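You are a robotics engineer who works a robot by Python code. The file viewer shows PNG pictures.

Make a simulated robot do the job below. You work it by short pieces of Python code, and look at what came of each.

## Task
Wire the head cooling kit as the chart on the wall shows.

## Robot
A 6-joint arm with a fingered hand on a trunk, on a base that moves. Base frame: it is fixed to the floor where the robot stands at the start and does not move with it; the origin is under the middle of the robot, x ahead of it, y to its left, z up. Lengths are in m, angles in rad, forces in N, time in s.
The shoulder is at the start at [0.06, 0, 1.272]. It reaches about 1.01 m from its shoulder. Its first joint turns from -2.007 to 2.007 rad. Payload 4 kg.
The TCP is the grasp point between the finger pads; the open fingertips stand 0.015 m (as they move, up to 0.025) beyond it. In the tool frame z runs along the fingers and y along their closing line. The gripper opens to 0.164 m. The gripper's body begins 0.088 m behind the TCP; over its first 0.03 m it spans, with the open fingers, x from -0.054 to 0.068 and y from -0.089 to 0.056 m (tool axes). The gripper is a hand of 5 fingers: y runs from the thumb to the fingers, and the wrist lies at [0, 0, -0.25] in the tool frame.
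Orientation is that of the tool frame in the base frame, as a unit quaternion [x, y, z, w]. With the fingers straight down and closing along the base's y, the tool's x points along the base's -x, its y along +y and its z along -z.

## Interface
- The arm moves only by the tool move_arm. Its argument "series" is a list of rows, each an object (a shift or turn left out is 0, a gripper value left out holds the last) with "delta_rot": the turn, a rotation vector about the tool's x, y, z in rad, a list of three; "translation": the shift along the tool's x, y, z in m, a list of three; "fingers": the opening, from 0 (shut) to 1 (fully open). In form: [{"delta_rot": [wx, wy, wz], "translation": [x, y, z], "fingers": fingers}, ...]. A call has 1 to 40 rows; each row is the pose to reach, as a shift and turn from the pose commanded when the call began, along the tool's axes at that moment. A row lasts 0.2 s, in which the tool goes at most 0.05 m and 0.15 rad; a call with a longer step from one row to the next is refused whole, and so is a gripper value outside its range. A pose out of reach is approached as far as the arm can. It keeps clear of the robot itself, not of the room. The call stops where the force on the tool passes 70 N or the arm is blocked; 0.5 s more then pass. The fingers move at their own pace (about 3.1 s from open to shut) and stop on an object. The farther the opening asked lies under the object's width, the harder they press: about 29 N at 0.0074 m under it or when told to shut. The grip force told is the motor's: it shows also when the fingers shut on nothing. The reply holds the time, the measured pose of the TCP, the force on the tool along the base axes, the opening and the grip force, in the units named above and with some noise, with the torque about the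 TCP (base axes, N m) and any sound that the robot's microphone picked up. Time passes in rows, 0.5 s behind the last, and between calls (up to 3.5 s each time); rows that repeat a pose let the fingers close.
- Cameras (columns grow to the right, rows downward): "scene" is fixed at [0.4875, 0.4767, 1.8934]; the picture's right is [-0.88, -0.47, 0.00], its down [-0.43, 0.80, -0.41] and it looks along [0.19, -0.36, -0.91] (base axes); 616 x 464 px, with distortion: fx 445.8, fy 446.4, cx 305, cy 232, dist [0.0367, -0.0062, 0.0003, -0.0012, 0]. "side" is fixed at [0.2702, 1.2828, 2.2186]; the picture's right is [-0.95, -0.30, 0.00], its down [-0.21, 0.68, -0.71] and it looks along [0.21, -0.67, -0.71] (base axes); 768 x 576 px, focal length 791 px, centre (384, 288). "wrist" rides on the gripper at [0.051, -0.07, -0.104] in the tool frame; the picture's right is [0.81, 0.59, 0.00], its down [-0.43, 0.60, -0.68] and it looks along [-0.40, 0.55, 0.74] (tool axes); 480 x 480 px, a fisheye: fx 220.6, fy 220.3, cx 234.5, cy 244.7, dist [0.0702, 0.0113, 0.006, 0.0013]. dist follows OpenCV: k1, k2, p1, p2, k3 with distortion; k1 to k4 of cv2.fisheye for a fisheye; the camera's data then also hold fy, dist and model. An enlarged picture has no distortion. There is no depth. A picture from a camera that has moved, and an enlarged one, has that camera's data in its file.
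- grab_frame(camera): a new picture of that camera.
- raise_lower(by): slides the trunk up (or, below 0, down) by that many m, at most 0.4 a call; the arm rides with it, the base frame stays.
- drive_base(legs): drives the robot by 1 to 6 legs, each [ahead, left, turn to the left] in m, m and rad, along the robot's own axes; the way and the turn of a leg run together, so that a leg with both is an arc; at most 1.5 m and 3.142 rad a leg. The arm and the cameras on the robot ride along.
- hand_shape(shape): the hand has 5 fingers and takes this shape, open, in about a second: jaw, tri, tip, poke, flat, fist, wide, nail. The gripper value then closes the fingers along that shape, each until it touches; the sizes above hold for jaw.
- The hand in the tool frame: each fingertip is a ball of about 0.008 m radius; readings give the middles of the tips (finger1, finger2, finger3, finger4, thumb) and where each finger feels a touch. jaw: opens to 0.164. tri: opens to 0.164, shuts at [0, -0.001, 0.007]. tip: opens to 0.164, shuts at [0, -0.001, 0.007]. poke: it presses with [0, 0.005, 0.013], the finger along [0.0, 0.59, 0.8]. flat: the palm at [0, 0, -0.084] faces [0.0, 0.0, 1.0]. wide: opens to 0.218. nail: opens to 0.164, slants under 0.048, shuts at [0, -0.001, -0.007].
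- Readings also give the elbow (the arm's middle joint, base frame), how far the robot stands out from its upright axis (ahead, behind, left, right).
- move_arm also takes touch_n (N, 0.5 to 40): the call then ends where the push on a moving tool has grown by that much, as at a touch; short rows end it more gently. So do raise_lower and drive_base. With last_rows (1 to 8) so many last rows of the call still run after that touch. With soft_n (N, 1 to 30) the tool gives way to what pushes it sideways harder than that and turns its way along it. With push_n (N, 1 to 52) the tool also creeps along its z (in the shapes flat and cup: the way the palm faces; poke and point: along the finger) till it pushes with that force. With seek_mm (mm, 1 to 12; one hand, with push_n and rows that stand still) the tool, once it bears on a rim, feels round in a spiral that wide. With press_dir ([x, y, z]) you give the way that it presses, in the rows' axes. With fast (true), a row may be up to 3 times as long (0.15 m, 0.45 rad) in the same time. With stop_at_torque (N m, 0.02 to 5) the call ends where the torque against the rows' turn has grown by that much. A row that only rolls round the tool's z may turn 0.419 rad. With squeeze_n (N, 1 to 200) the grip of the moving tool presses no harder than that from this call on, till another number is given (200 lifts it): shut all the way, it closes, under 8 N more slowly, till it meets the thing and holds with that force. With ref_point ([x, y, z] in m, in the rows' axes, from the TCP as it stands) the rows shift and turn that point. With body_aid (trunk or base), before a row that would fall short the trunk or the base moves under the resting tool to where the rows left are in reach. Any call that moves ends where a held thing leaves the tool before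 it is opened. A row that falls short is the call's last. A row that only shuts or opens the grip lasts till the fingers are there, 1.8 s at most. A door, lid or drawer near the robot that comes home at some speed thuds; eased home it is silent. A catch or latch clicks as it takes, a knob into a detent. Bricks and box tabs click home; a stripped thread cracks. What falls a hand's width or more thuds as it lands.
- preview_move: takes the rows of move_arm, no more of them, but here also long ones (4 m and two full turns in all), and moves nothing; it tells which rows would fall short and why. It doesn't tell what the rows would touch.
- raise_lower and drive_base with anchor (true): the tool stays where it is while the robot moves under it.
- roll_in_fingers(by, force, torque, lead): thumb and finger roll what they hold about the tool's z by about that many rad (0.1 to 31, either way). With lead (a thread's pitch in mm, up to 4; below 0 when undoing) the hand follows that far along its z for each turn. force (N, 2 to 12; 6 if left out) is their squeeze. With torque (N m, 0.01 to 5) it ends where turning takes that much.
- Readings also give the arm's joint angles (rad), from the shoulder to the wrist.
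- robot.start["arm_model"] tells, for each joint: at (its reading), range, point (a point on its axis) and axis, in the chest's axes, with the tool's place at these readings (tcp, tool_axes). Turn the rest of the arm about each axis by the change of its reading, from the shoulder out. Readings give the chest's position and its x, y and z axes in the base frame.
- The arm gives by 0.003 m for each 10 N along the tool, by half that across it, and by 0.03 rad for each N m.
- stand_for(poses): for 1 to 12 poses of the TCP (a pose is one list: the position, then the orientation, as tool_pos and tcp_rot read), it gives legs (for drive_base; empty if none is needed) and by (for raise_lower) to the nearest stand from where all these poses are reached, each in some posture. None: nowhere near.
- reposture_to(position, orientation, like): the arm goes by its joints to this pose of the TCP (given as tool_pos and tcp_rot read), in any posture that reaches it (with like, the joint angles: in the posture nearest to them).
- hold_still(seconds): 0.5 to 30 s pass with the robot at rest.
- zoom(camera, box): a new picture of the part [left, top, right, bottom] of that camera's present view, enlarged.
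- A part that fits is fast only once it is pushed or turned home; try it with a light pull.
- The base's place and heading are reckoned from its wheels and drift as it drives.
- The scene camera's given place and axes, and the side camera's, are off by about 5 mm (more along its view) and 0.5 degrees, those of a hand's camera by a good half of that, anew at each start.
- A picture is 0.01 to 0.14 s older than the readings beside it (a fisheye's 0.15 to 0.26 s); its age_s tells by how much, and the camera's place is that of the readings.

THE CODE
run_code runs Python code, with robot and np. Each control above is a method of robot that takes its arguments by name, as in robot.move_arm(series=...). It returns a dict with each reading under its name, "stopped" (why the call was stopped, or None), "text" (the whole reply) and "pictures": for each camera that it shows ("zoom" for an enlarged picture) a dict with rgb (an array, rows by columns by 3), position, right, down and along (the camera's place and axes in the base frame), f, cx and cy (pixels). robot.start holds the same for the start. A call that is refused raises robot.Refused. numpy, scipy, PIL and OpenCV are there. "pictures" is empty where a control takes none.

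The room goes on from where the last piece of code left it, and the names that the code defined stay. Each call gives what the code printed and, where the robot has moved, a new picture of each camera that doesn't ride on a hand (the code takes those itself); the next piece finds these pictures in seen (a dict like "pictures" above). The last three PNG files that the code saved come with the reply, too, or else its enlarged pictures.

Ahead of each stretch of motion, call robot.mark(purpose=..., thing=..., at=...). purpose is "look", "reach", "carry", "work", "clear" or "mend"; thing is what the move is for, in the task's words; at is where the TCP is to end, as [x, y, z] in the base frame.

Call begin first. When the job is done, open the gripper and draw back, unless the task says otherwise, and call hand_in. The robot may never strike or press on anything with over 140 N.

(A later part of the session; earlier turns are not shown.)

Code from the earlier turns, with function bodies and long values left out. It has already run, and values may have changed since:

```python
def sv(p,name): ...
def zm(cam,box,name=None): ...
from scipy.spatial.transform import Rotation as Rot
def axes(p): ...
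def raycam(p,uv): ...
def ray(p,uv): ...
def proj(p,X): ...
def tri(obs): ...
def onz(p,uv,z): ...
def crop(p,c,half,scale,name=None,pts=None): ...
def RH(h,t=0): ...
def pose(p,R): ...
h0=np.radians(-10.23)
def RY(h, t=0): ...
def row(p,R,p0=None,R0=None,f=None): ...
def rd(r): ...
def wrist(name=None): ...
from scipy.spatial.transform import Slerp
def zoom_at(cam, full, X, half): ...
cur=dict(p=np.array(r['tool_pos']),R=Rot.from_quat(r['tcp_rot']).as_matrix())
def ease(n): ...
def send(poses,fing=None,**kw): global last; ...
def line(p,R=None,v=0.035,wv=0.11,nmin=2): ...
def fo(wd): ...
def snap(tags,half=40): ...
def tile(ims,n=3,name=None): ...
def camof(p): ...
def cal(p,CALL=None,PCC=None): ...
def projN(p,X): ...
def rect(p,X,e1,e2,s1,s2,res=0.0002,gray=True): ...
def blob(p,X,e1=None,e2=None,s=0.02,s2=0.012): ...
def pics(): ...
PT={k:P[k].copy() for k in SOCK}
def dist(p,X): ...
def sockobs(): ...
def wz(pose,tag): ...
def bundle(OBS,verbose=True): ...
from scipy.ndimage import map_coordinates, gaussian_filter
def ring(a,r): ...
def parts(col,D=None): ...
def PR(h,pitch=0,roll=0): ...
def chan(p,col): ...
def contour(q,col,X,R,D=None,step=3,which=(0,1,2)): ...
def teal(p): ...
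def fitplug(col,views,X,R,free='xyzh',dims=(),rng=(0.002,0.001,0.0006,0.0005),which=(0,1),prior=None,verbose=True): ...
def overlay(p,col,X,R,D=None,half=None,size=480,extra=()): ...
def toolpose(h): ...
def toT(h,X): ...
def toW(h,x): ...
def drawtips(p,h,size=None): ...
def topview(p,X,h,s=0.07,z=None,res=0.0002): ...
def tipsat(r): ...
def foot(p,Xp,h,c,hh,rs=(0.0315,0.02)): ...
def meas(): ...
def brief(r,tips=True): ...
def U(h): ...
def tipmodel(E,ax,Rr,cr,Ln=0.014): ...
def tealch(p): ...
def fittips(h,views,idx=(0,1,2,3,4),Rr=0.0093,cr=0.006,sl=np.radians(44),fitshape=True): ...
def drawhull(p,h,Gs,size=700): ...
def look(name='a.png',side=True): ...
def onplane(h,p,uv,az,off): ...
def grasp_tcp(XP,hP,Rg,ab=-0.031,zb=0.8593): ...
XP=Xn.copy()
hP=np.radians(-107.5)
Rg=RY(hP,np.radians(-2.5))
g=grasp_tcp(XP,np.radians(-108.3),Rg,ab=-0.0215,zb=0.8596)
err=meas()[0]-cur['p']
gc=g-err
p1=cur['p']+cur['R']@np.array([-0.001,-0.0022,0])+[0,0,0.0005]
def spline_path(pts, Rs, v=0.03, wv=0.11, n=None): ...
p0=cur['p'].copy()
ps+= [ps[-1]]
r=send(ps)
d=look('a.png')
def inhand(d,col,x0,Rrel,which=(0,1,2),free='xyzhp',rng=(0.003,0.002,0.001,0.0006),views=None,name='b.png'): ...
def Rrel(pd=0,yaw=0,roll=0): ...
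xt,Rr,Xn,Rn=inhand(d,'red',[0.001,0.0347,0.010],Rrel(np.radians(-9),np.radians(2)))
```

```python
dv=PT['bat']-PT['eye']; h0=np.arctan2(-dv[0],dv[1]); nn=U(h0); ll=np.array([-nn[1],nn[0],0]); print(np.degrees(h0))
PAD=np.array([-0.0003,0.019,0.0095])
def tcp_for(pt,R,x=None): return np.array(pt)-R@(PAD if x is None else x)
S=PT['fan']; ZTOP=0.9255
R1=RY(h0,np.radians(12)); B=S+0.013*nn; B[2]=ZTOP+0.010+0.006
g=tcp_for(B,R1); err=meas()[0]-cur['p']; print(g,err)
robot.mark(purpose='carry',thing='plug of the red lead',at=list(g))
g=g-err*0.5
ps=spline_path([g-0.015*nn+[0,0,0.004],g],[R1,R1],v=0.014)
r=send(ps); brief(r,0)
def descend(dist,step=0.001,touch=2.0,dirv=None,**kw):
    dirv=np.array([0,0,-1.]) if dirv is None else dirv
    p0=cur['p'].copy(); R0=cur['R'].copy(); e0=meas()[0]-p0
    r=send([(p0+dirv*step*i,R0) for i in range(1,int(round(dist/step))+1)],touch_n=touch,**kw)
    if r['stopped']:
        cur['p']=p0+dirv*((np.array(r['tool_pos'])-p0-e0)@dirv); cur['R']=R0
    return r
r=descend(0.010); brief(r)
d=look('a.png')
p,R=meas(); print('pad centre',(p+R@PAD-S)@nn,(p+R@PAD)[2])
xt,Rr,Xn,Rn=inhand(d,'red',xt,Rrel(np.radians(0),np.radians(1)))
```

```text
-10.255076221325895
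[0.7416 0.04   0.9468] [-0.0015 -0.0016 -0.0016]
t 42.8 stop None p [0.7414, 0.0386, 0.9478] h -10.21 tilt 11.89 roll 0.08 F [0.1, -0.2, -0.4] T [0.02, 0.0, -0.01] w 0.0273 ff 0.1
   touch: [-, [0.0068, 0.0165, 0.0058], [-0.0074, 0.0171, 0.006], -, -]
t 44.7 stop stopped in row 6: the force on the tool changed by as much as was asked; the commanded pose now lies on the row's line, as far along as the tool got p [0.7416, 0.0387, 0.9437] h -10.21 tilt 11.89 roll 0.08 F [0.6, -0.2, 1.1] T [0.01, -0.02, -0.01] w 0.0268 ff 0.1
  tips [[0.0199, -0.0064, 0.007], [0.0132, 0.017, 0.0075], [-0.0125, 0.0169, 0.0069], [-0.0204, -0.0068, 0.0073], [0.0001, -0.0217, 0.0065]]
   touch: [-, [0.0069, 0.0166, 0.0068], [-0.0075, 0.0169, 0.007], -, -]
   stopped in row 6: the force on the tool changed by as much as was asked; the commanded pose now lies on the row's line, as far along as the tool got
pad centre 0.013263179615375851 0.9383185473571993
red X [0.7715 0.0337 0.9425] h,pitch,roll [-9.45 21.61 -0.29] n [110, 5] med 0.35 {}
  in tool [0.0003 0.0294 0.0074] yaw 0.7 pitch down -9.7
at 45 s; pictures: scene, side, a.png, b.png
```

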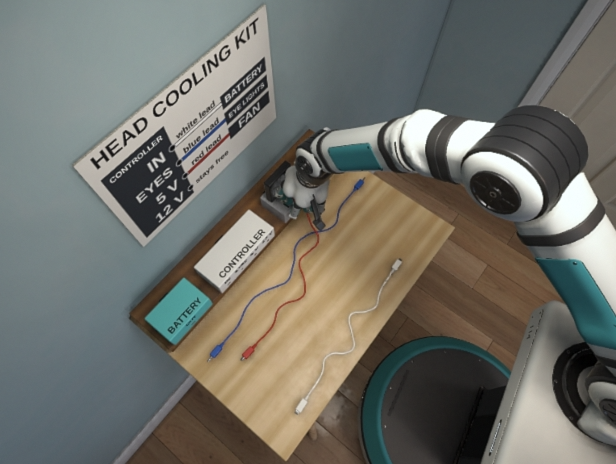

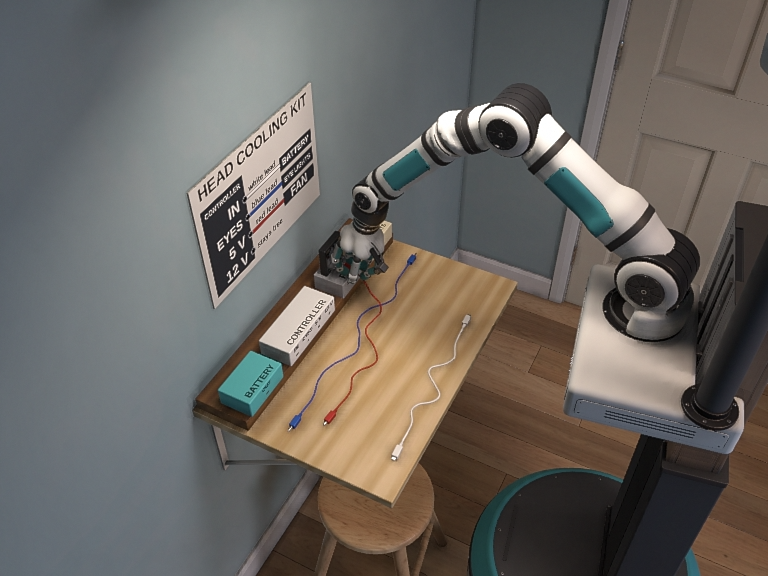

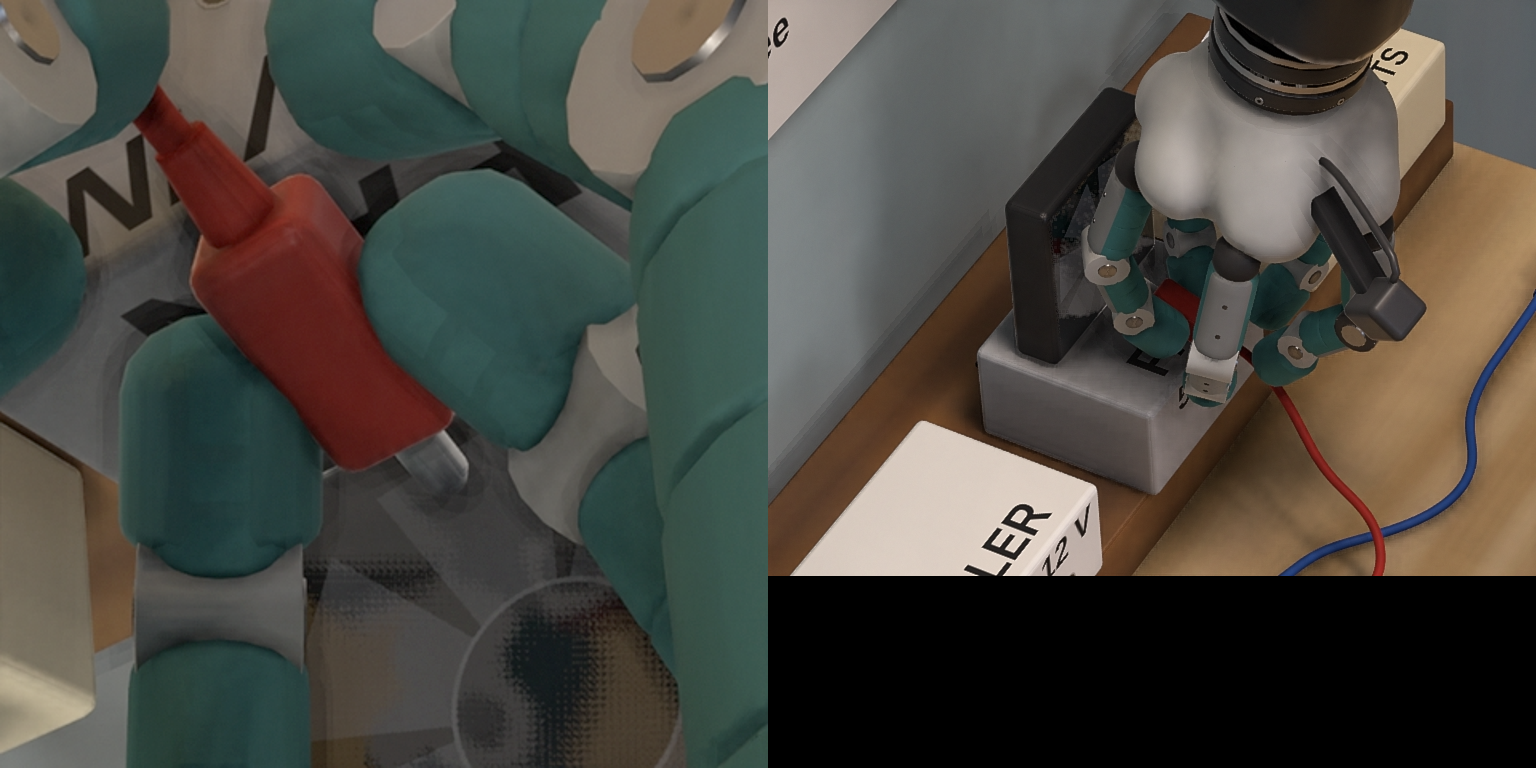

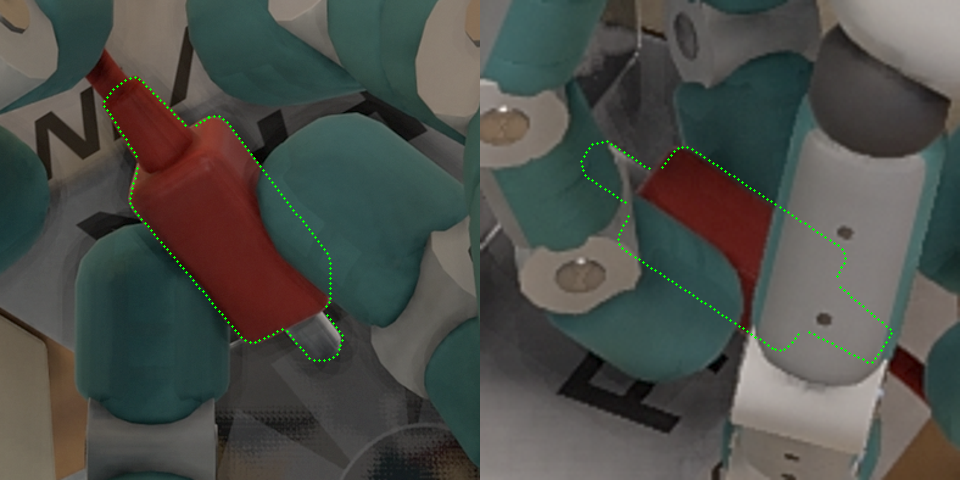

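```python
robot.mark(purpose='work',thing='plug of the red lead',at=[0.737,0.04,0.936])
def rock(t1,ds,dz,n=None,**kw):
    R0=cur['R'].copy(); t0=np.arcsin(R0[2,1]); B0=cur['p']+R0@PAD; hh=np.arctan2(R0[1,1],R0[0,1])
    n=max(3,int(np.ceil(abs(t1-t0)/0.05))) if n is None else n
    ps=[]
    for s in ease(n):
        R=RY(hh,t0+s*(t1-t0)); ps.append((tcp_for(B0+s*ds*nn+[0,0,s*dz],R),R))
    return send(ps+[ps[-1]],**kw)
r=rock(np.radians(28),-0.0015,-0.002); brief(r)
d=look('a.png')
p,R=meas(); print('pad centre',(p+R@PAD-S)@nn,(p+R@PAD)[2])
xt,Rr,Xn,Rn=inhand(d,'red',xt+[0,0,0.003],Rrel(np.radians(8),np.radians(1)))
```

```text
t 46.3 stop None p [0.7386, 0.0386, 0.9386] h -10.31 tilt 28.13 roll -0.23 F [-1.2, 1.5, 4.6] T [0.0, -0.02, -0.02] w 0.0273 ff 0.0
  tips [[0.0199, -0.0064, 0.007], [0.0126, 0.0185, 0.0061], [-0.0119, 0.018, 0.0065], [-0.0204, -0.0068, 0.0073], [0.0005, -0.0205, 0.0069]]
   touch: [-, [0.0075, 0.0187, 0.0062], [-0.0059, 0.0175, 0.0062], -, -]
pad centre 0.01101244853612888 0.9391824854009999
red X [0.7689 0.0332 0.9463] h,pitch,roll [-9.55 36.21 -0.65] n [109, 34] med 0.35 {}
  in tool [0.0002 0.0308 0.0077] yaw 0.6 pitch down -8.1
at 46 s; pictures: scene, side, a.png, b.png
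```

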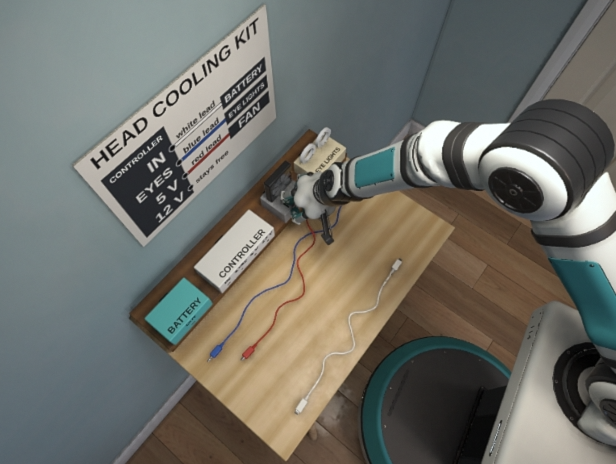

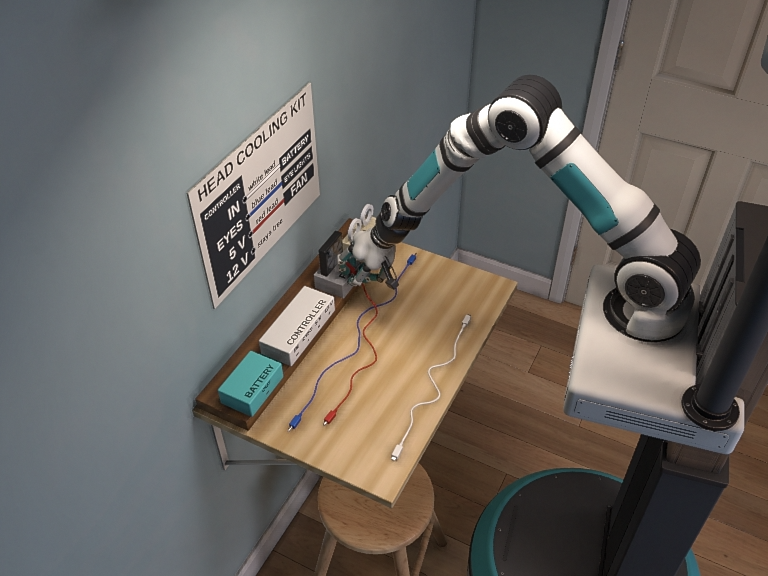

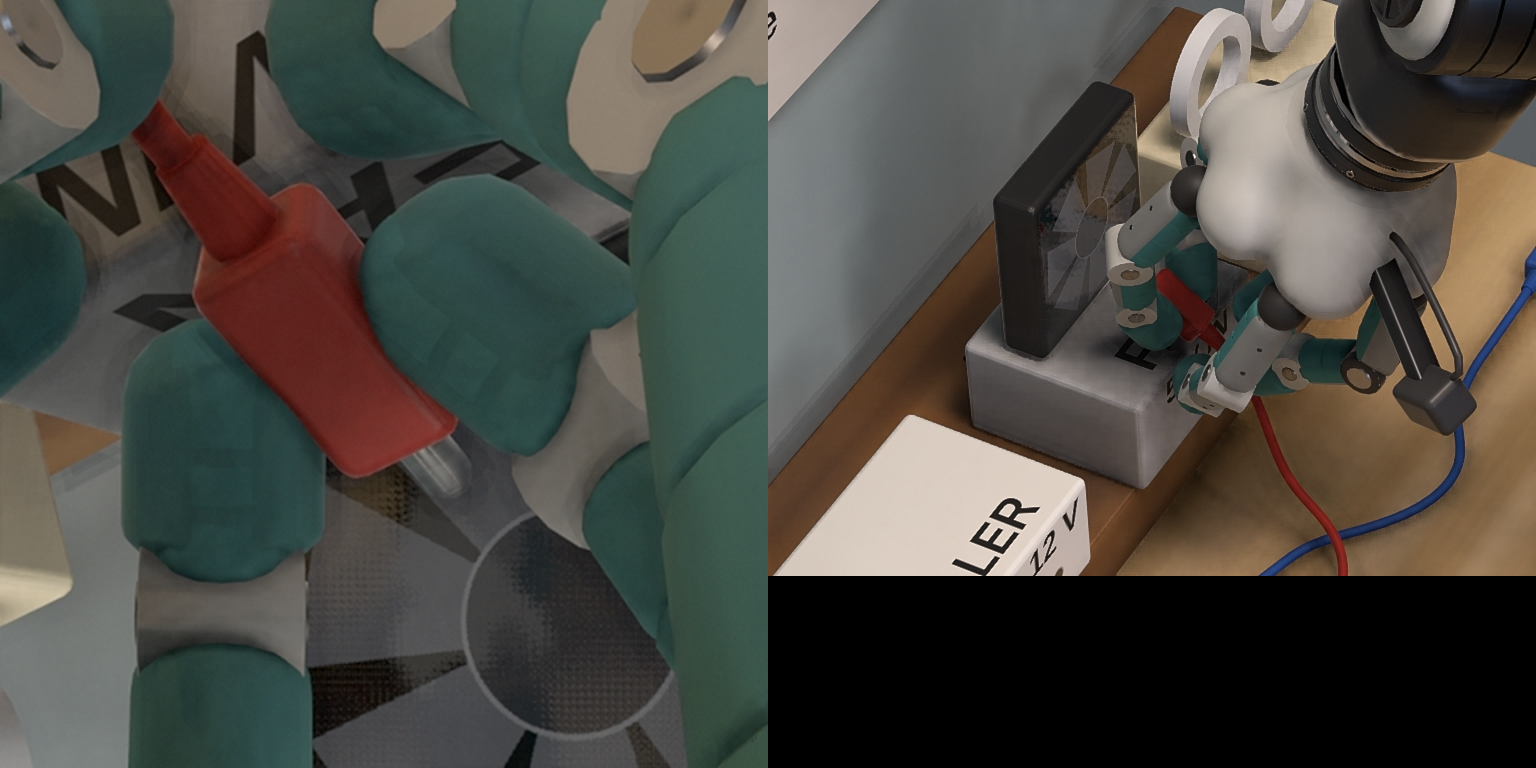

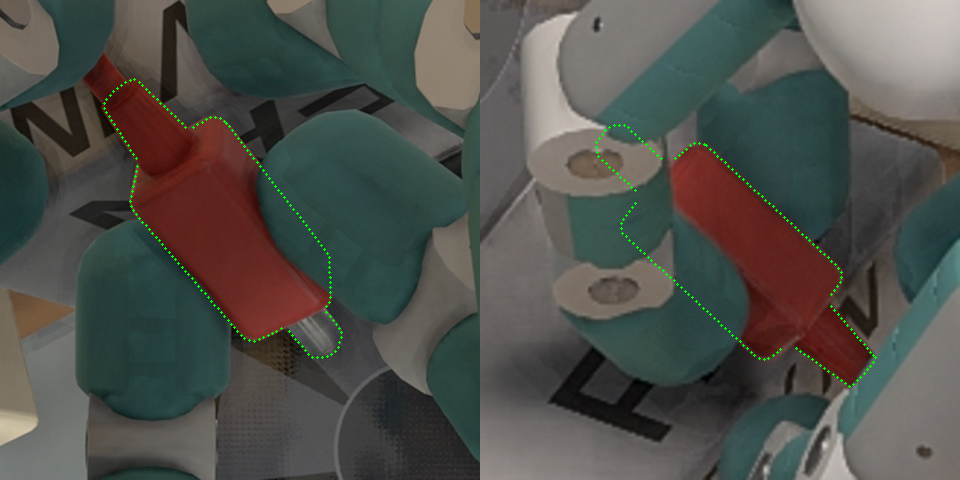

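```python
p0=cur['p'].copy(); R0=cur['R'].copy()
ps=[(p0,R0),(p0+[0,0,-0.001],R0),(p0+[0,0,-0.002],R0),(p0+[0,0,-0.003],R0),(p0+[0,0,-0.003],R0)]
r=send(ps,fing=fo(0.033)); brief(r)
d=look('a.png')
p,R=meas(); print('pad centre',(p+R@PAD-S)@nn,(p+R@PAD)[2])
xt,Rr,Xn,Rn=inhand(d,'red',xt+[0,0.002,0.003],Rrel(np.radians(8),np.radians(1)))
```

```text
t 48.0 stop None p [0.7398, 0.0384, 0.9367] h -10.36 tilt 28.28 roll -0.06 F [-0.5, -0.8, 4.0] T [-0.01, -0.03, -0.03] w 0.0315 ff 0.0
  tips [[0.0228, -0.0065, 0.0068], [0.0132, 0.0208, 0.0076], [-0.0141, 0.0215, 0.0065], [-0.0236, -0.008, 0.0071], [-0.0006, -0.0239, 0.0071]]
   touch: [-, [0.0073, 0.0209, 0.0072], [-0.0069, 0.0213, 0.0069], -, -]
pad centre 0.012227637373023808 0.9373342983327768
red X [0.7725 0.0307 0.943 ] h,pitch,roll [-18.13  23.29   2.34] n [77, 31] med 0.65 {}
  in tool [-0.0016  0.0326  0.0103] yaw -7.2 pitch down 4.8
at 49 s; pictures: scene, side, a.png, b.png
```

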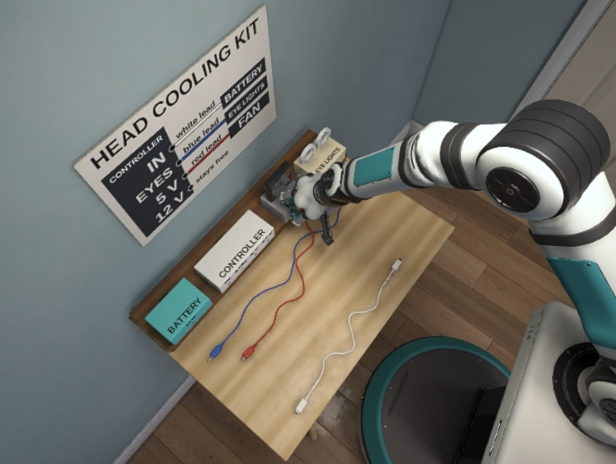

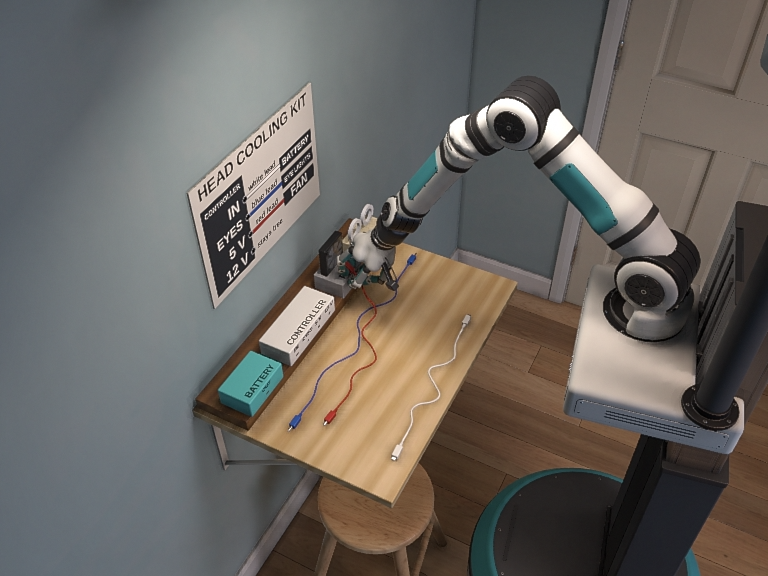

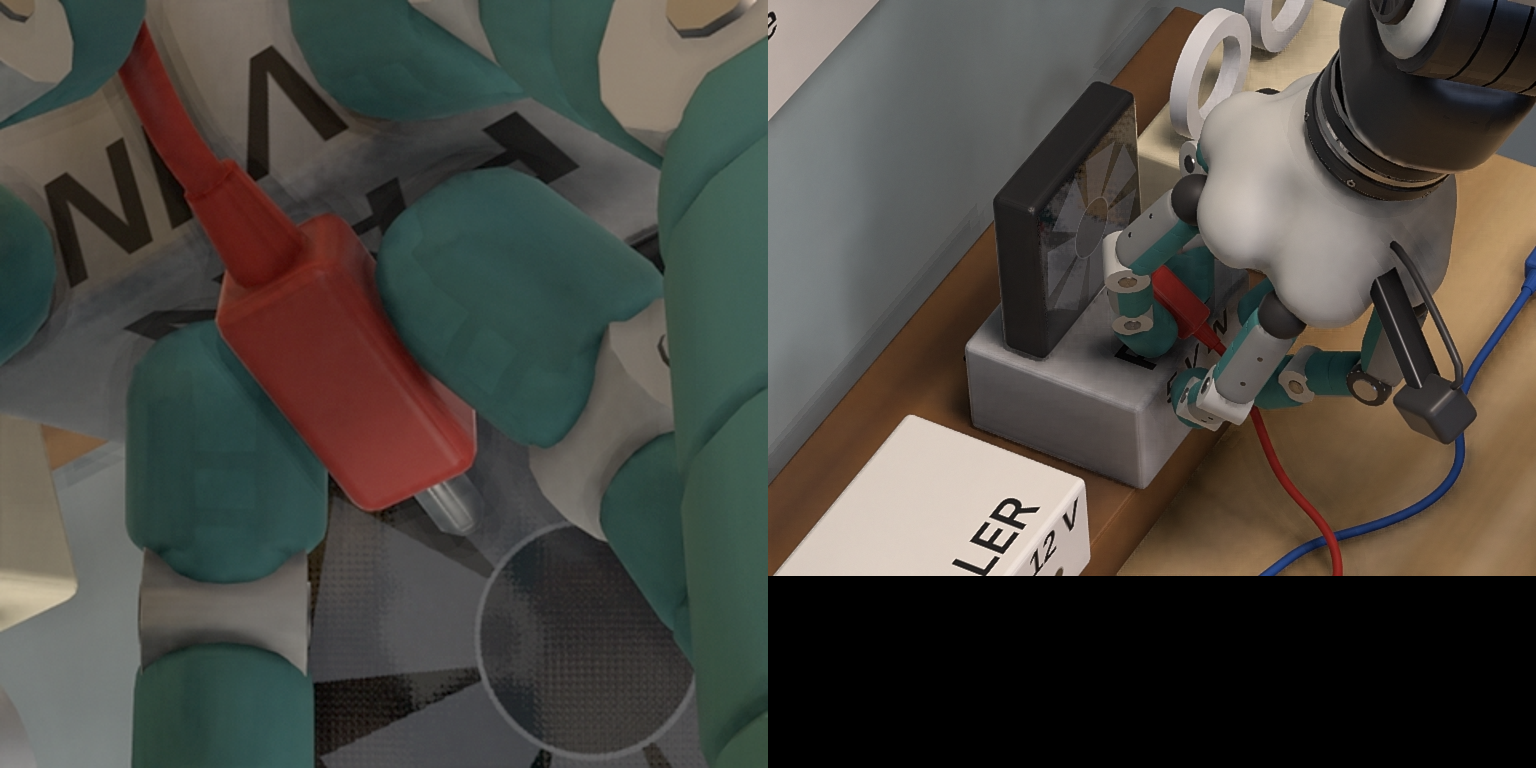

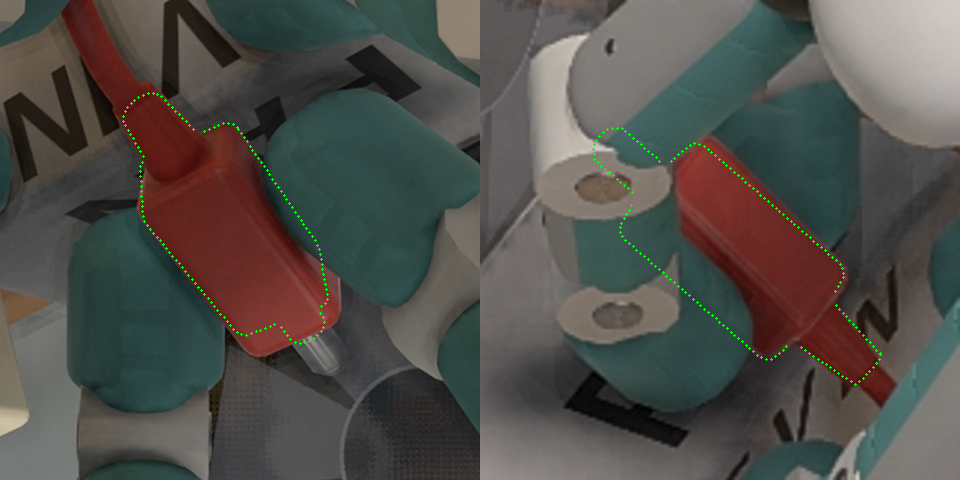

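```python
def score(col,views,X,R,which=(0,1,2)):
    tot=0
    for p in views:
        q=cal(p); H,W=p['rgb'].shape[:2]; cs=contour(q,col,X,R,which=which)
        if not cs: continue
        u=np.array([c[4] for c in cs]); n=np.array([c[5] for c in cs]); k=np.array([c[0] for c in cs])
        a=u-1.5*n; b=u+1.5*n
        g=np.zeros(len(u))
        for sel,ch in ((k<2,chan(p,col)),(k==2,chan(p,'white'))):
            g[sel]=map_coordinates(ch,[a[sel,1],a[sel,0]],order=1,mode='nearest')-map_coordinates(ch,[b[sel,1],b[sel,0]],order=1,mode='nearest')
        tot+=np.clip(g,0,0.4).sum()
    return tot
def inhand2(d,col,x0,pds,yaws=(0,),dys=(0,),dzs=(0,),which=(0,1,2),name='b.png',views=None,free='xyzhp'):
    p,R=toolpose(d); vs=[d['zt'],d['zs']] if views is None else views; best=[]
    for pd in pds:
        for yw in yaws:
            for dy in dys:
                for dz in dzs:
                    X,Rp,_=fitplug(col,vs,p+R@(np.array(x0)+[0,dy,dz]),R@Rrel(np.radians(pd),np.radians(yw)),free=free,rng=(0.003,0.002,0.001,0.0006),which=which,verbose=False)
                    best.append((score(col,vs,X,Rp,which),X,Rp))
    best.sort(key=lambda b:-b[0])
    for sc,X,Rp in best[:3][::-1]:
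        xt=toT(d,X); Rr=R.T@Rp; ax=Rr[:,0]; e=Rot.from_matrix(Rp).as_euler('ZYX')
        print(' score',round(sc,1),'in tool',xt,'yaw',round(np.degrees(np.arctan2(ax[0],ax[1])),1),'pitch down',round(np.degrees(np.arcsin(ax[2])),1),'| world',X,np.round(np.degrees([e[0],-e[1],e[2]]),1))
    if name: tile([overlay(v,col,X,Rp) for v in vs],3,name)
    return xt,Rr,X,Rp
xt,Rr,Xn,Rn=inhand2(d,'red',[0,0.035,0.006],[-10,-3,4],yaws=(-4,),dys=(0,0.003),dzs=(0,0.002))
```

```text
score 90.5 in tool [0.0008 0.032  0.0039] yaw -1.3 pitch down -9.9 | world [0.7695 0.0338 0.9484] [-12.   38.2   0.5]
 score 90.5 in tool [0.0008 0.0321 0.004 ] yaw -1.3 pitch down -9.9 | world [0.7696 0.0338 0.9484] [-12.   38.2   0.6]
 score 90.6 in tool [0.0008 0.032  0.004 ] yaw -1.3 pitch down -9.9 | world [0.7696 0.0338 0.9484] [-12.   38.1   0.4]
at 49 s; pictures: b.png
```

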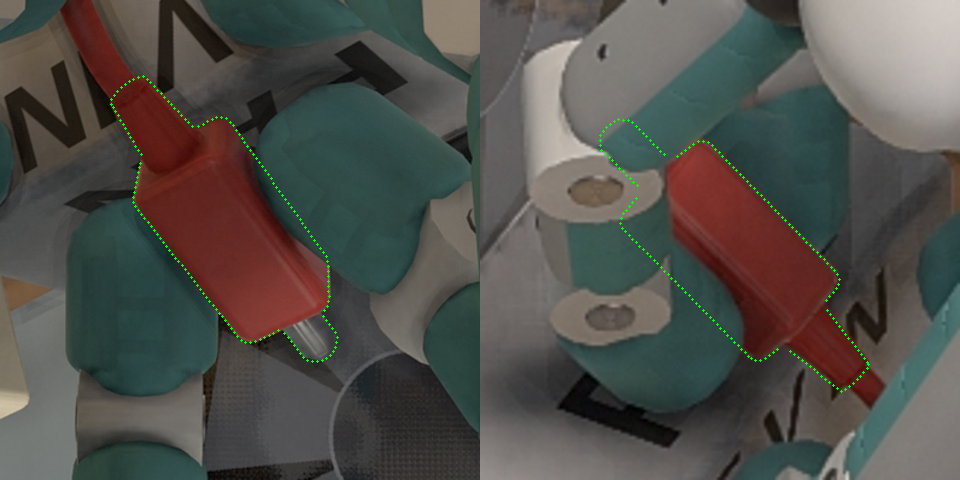

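```python
hs=np.radians(-35)
R2=RY(hs,np.radians(-6)); B=S-0.145*nn+0.0*ll; B[2]=0.8605
g=tcp_for(B,R2); print(g)
robot.mark(purpose='mend',thing='plug of the red lead',at=list(g))
p0=cur['p'].copy()
ps=spline_path([p0+[0,0,0.008]-0.006*nn,p0-0.05*nn+[0,0,0.0],g+[0,0,0.015]+0.01*nn,g+[0,0,0.002]],[cur['R'],RY(h0,np.radians(18)),R2,R2],v=0.016,wv=0.09)
r=send(ps); brief(r)
r=send([(cur['p'],cur['R'])]*2,fing=fo(0.048)); brief(r)
d=look('a.png')
xt,Rr,Xn,Rn=inhand2(d,'red',[0,0.036,0.011],[-6],yaws=(-15,0,15),dys=(-0.003,0.003),dzs=(0,),free='xyzh')
```

```text
[0.5918 0.0747 0.8719]
t 52.0 stop None p [0.5909, 0.0706, 0.8733] h -34.76 tilt -6.05 roll 0.06 F [0.8, 0.0, 0.1] T [0.01, -0.06, 0.01] w 0.033 ff 0.0
  tips [[0.0228, -0.0065, 0.0068], [0.0137, 0.02, 0.0068], [-0.0153, 0.0199, 0.0053], [-0.0236, -0.008, 0.0071], [0.0, -0.0237, 0.0061]]
   touch: [-, [0.0082, 0.0196, 0.0059], [-0.0061, 0.0203, 0.0079], -, -]
t 53.1 stop None p [0.5911, 0.0706, 0.8737] h -34.76 tilt -6.05 roll 0.06 F [0.3, 0.0, -1.0] T [0.02, -0.01, -0.03] w 0.0481 ff 0.0
  tips [[0.0301, -0.0096, 0.0068], [0.0188, 0.0259, 0.0058], [-0.0196, 0.026, 0.0071], [-0.0298, -0.0102, 0.0076], [0.0006, -0.0321, 0.0064]]
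   mean force: [0.11, -0.12, -0.23]
 score 97.2 in tool [0.0003 0.0374 0.0139] yaw -2.9 pitch down -6.0 | world [0.6206 0.0505 0.8559] [-37.7  -0.1   0.1]
 score 97.3 in tool [0.0002 0.0374 0.0139] yaw -2.9 pitch down -6.0 | world [0.6206 0.0504 0.8559] [-37.7  -0.1   0.1]
 score 97.3 in tool [0.0004 0.037  0.0136] yaw -3.0 pitch down -5.9 | world [0.6204 0.0507 0.8563] [-37.8  -0.2  -1.5]
at 53 s; pictures: scene, side, a.png, b.png
```

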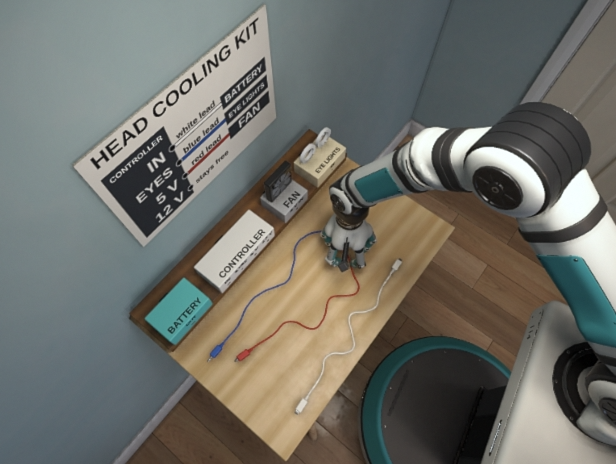

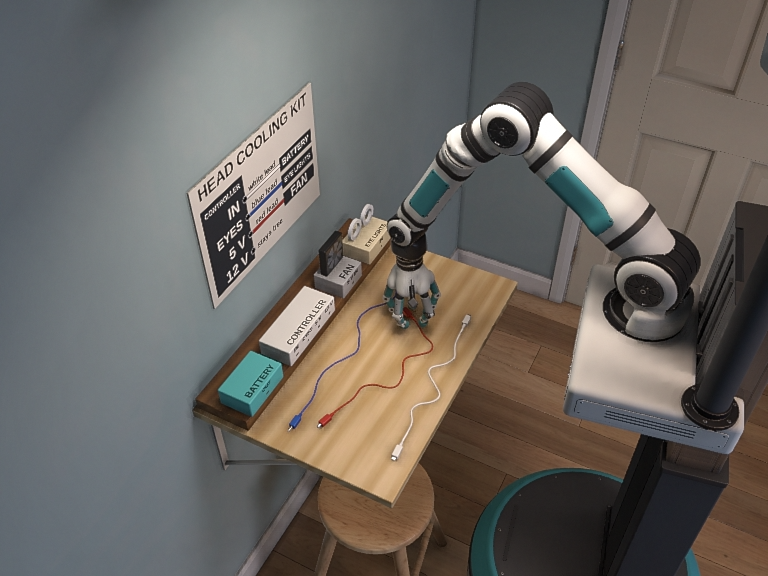

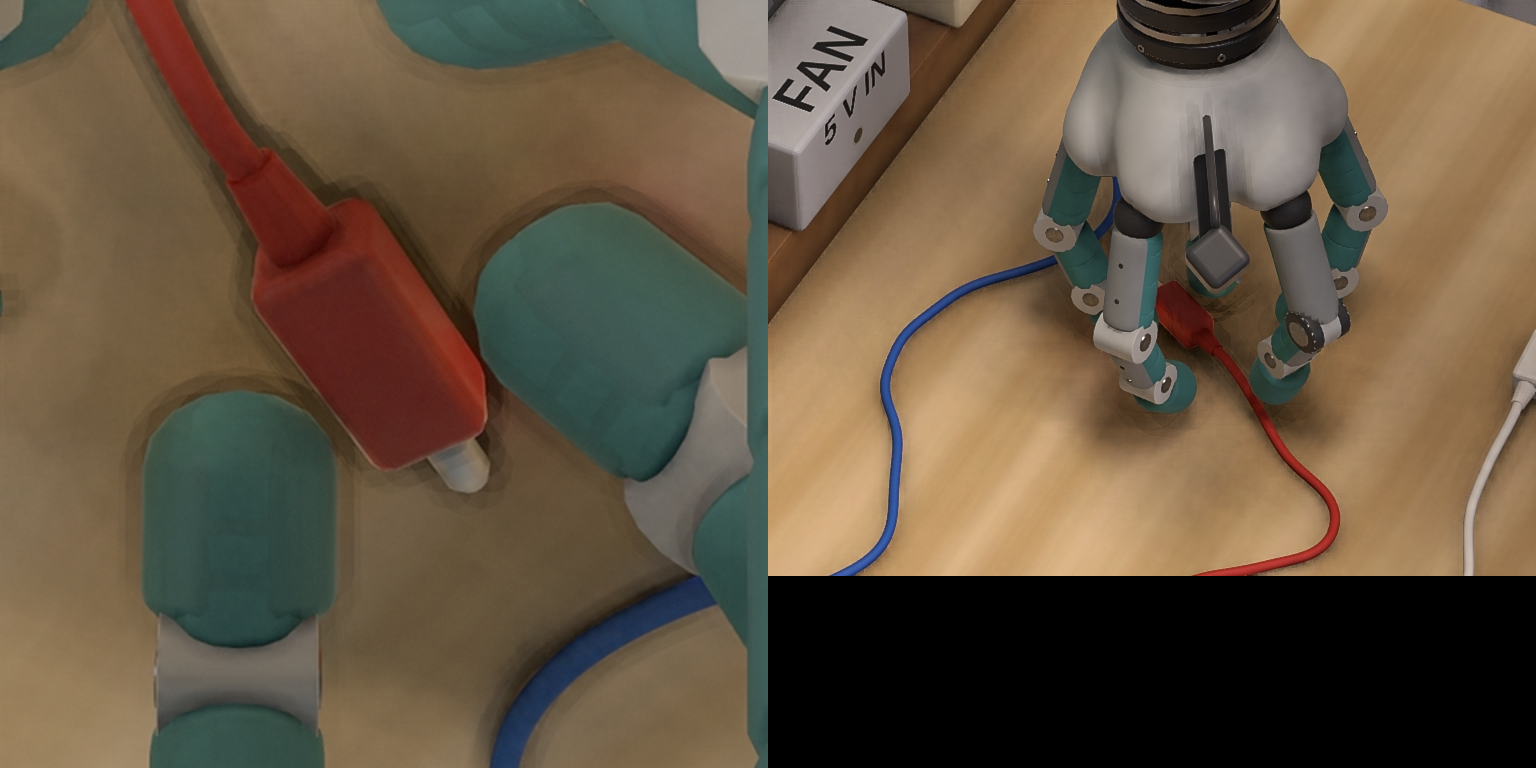

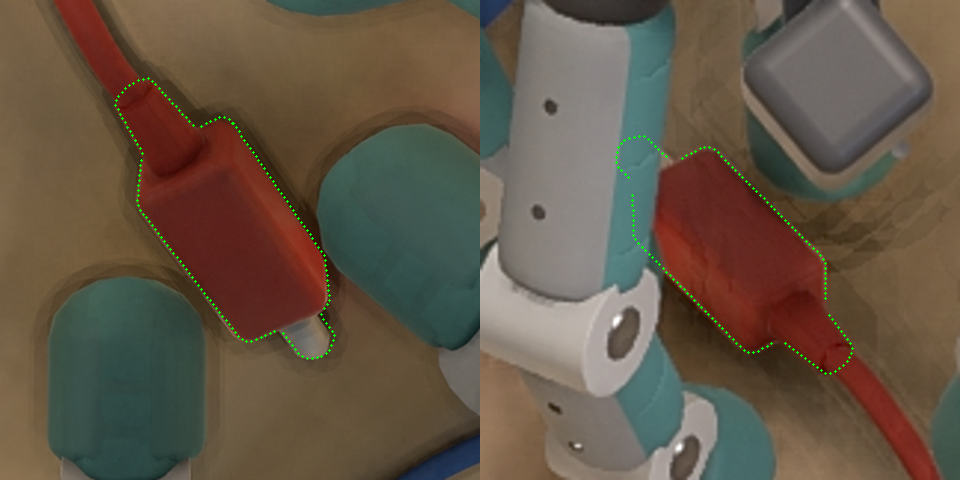

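```python
ZP=0.8545
def ontable(views,col,X0,h,hs=(0,),offs=((0,0),),name='b.png',rng=(0.004,0.003,0.002,0.001,0.0006),free='xyh'):
    best=[]
    for dh in hs:
        for ox,oy in offs:
            X,R,_=fitplug(col,views,np.array([X0[0]+ox,X0[1]+oy,ZP]),PR(h+np.radians(dh)),free=free,rng=rng,verbose=False)
            best.append((score(col,views,X,R),X,R))
    best.sort(key=lambda b:-b[0]); sc,X,R=best[0]; hh=np.arctan2(R[1,0],R[0,0])
    print('on table',X,round(np.degrees(hh),1),'score',round(sc,1))
    if name: tile([overlay(v,col,X,R) for v in views],3,name)
    return X,hh
XP,hP=ontable([d['zt'],d['zs']],'red',Xn,np.radians(-37.7),name=None)
YF=0.0445; ZG=0.8695
def gpose(XP,hP,yf=None):
    g=XP-(YF if yf is None else yf)*U(hP); g[2]=ZG; return g
g=gpose(XP,hP); err=meas()[0]-cur['p']; print(g,err)
Rg=RY(hP); gc=g-err*0.8
ps=spline_path([gc+[0,0,0.004],gc],[Rg,Rg],v=0.004,wv=0.04); ps+=[ps[-1]]
r=send(ps,fing=fo(0.044)); brief(r)
d=look('a.png')
XP,hP=ontable([d['zt'],d['zs']],'red',XP,hP); print(toT(d,XP))
```

```text
on table [0.6209 0.0495 0.8545] -37.5 score 94.7
[0.5856 0.0766 0.8695] [-0.0007 -0.0041 -0.0002]
t 54.4 stop None p [0.5855, 0.079, 0.8697] h -37.28 tilt 0.21 roll -0.1 F [-0.6, -0.2, -0.2] T [-0.02, -0.02, 0.01] w 0.0439 ff 0.0
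  tips [[0.029, -0.0087, 0.006], [0.0173, 0.0239, 0.0078], [-0.0168, 0.024, 0.0061], [-0.0273, -0.009, 0.0068], [-0.0003, -0.0301, 0.0077]]
on table [0.6209 0.0486 0.8545] -38.0 score 78.7
[-0.0027  0.0465  0.0154]
at 54 s; pictures: scene, side, a.png, b.png
```

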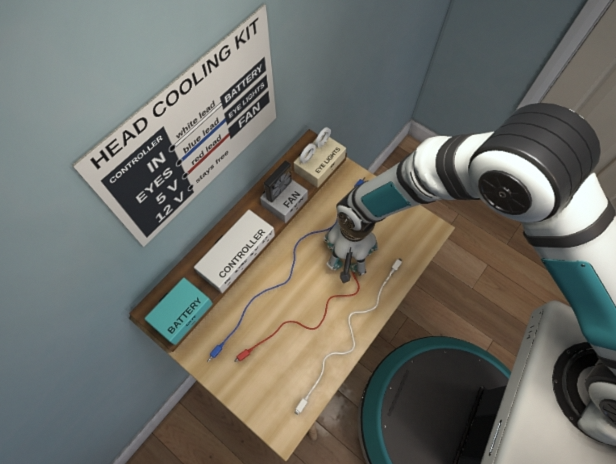

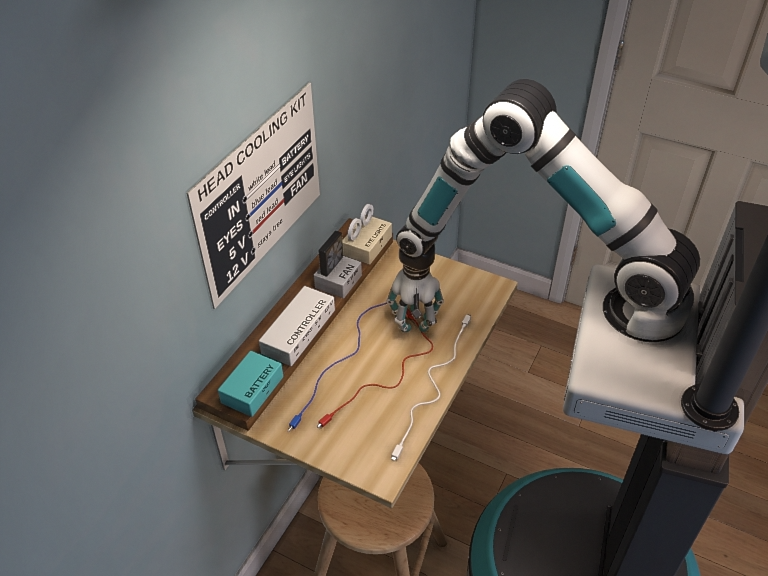

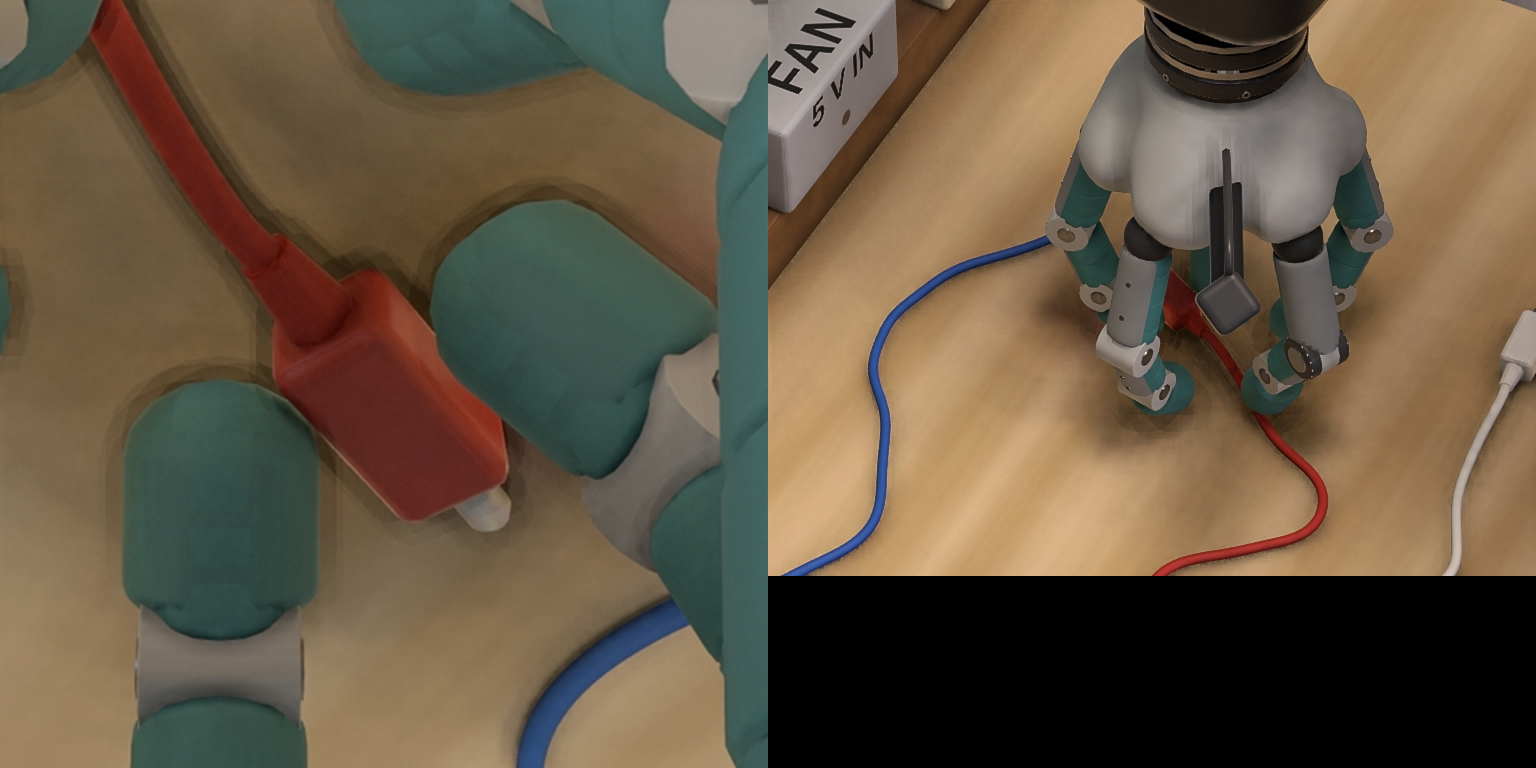

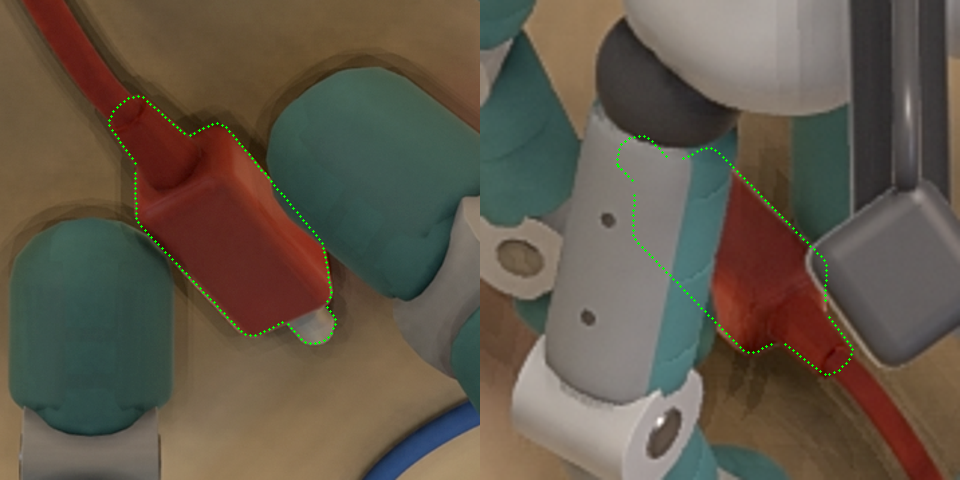

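```python
def nudge(tg,tol=0.0007,n=3,rows=2,**kw):
    for i in range(n):
        e=np.array(tg)-meas()[0]
        if np.linalg.norm(e)<tol: break
        r=send([(cur['p']+e,cur['R'])]*rows,**kw); print('  nudge',e,'->',np.array(tg)-meas()[0],r['force'],r['stopped'] or '')
p,R=meas(); nudge(p+R@np.array([-0.002,0.002,0])+[0,0,-0.0003])
r=send([(cur['p'],cur['R'])]*2,fing=fo(0.028)); brief(r)
d=look('a.png')
xt,Rr,Xn,Rn=inhand2(d,'red',[0,0.040,0.013],[-8,0],yaws=(0,),dys=(-0.002,0.002),dzs=(0,))
```

```text
nudge [ 0.0004 -0.0028 -0.0003] -> [0.0013 0.002  0.0005] [-0.2, 0.3, -0.3] 
  nudge [0.0013 0.002  0.0005] -> [ 0.0001  0.0008 -0.0004] [0.4, 0.2, 0.2] 
  nudge [ 0.0001  0.0008 -0.0004] -> [ 0.0008 -0.0008 -0.0005] [-0.4, -0.5, 0.3] 
t 57.5 stop None p [0.5858, 0.0779, 0.8694] h -37.28 tilt 0.21 roll -0.1 F [-1.3, -0.4, 1.6] T [-0.05, -0.04, -0.04] w 0.0287 ff 0.0
  tips [[0.0214, -0.0068, 0.0066], [0.014, 0.0183, 0.0063], [-0.0139, 0.0177, 0.0071], [-0.0211, -0.0071, 0.0058], [-0.0002, -0.0224, 0.0062]]
   mean force: [-0.11, -0.32, 0.35]
   touch: [-, [0.0066, 0.0171, 0.0077], [-0.0068, 0.0185, 0.0083], -, -]
 score 61.5 in tool [-0.0012  0.0444  0.0186] yaw -1.9 pitch down -1.6 | world [0.6205 0.05   0.8509] [-39.2   1.9   0.1]
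 score 61.6 in tool [-0.0011  0.0444  0.0186] yaw -1.9 pitch down -1.6 | world [0.6205 0.0501 0.851 ] [-39.2   1.8  -0.1]
 score 61.7 in tool [-0.0011  0.0444  0.0186] yaw -2.0 pitch down -1.5 | world [0.6205 0.0501 0.851 ] [-39.3   1.7  -0.2]
at 58 s; pictures: scene, side, a.png, b.png
```

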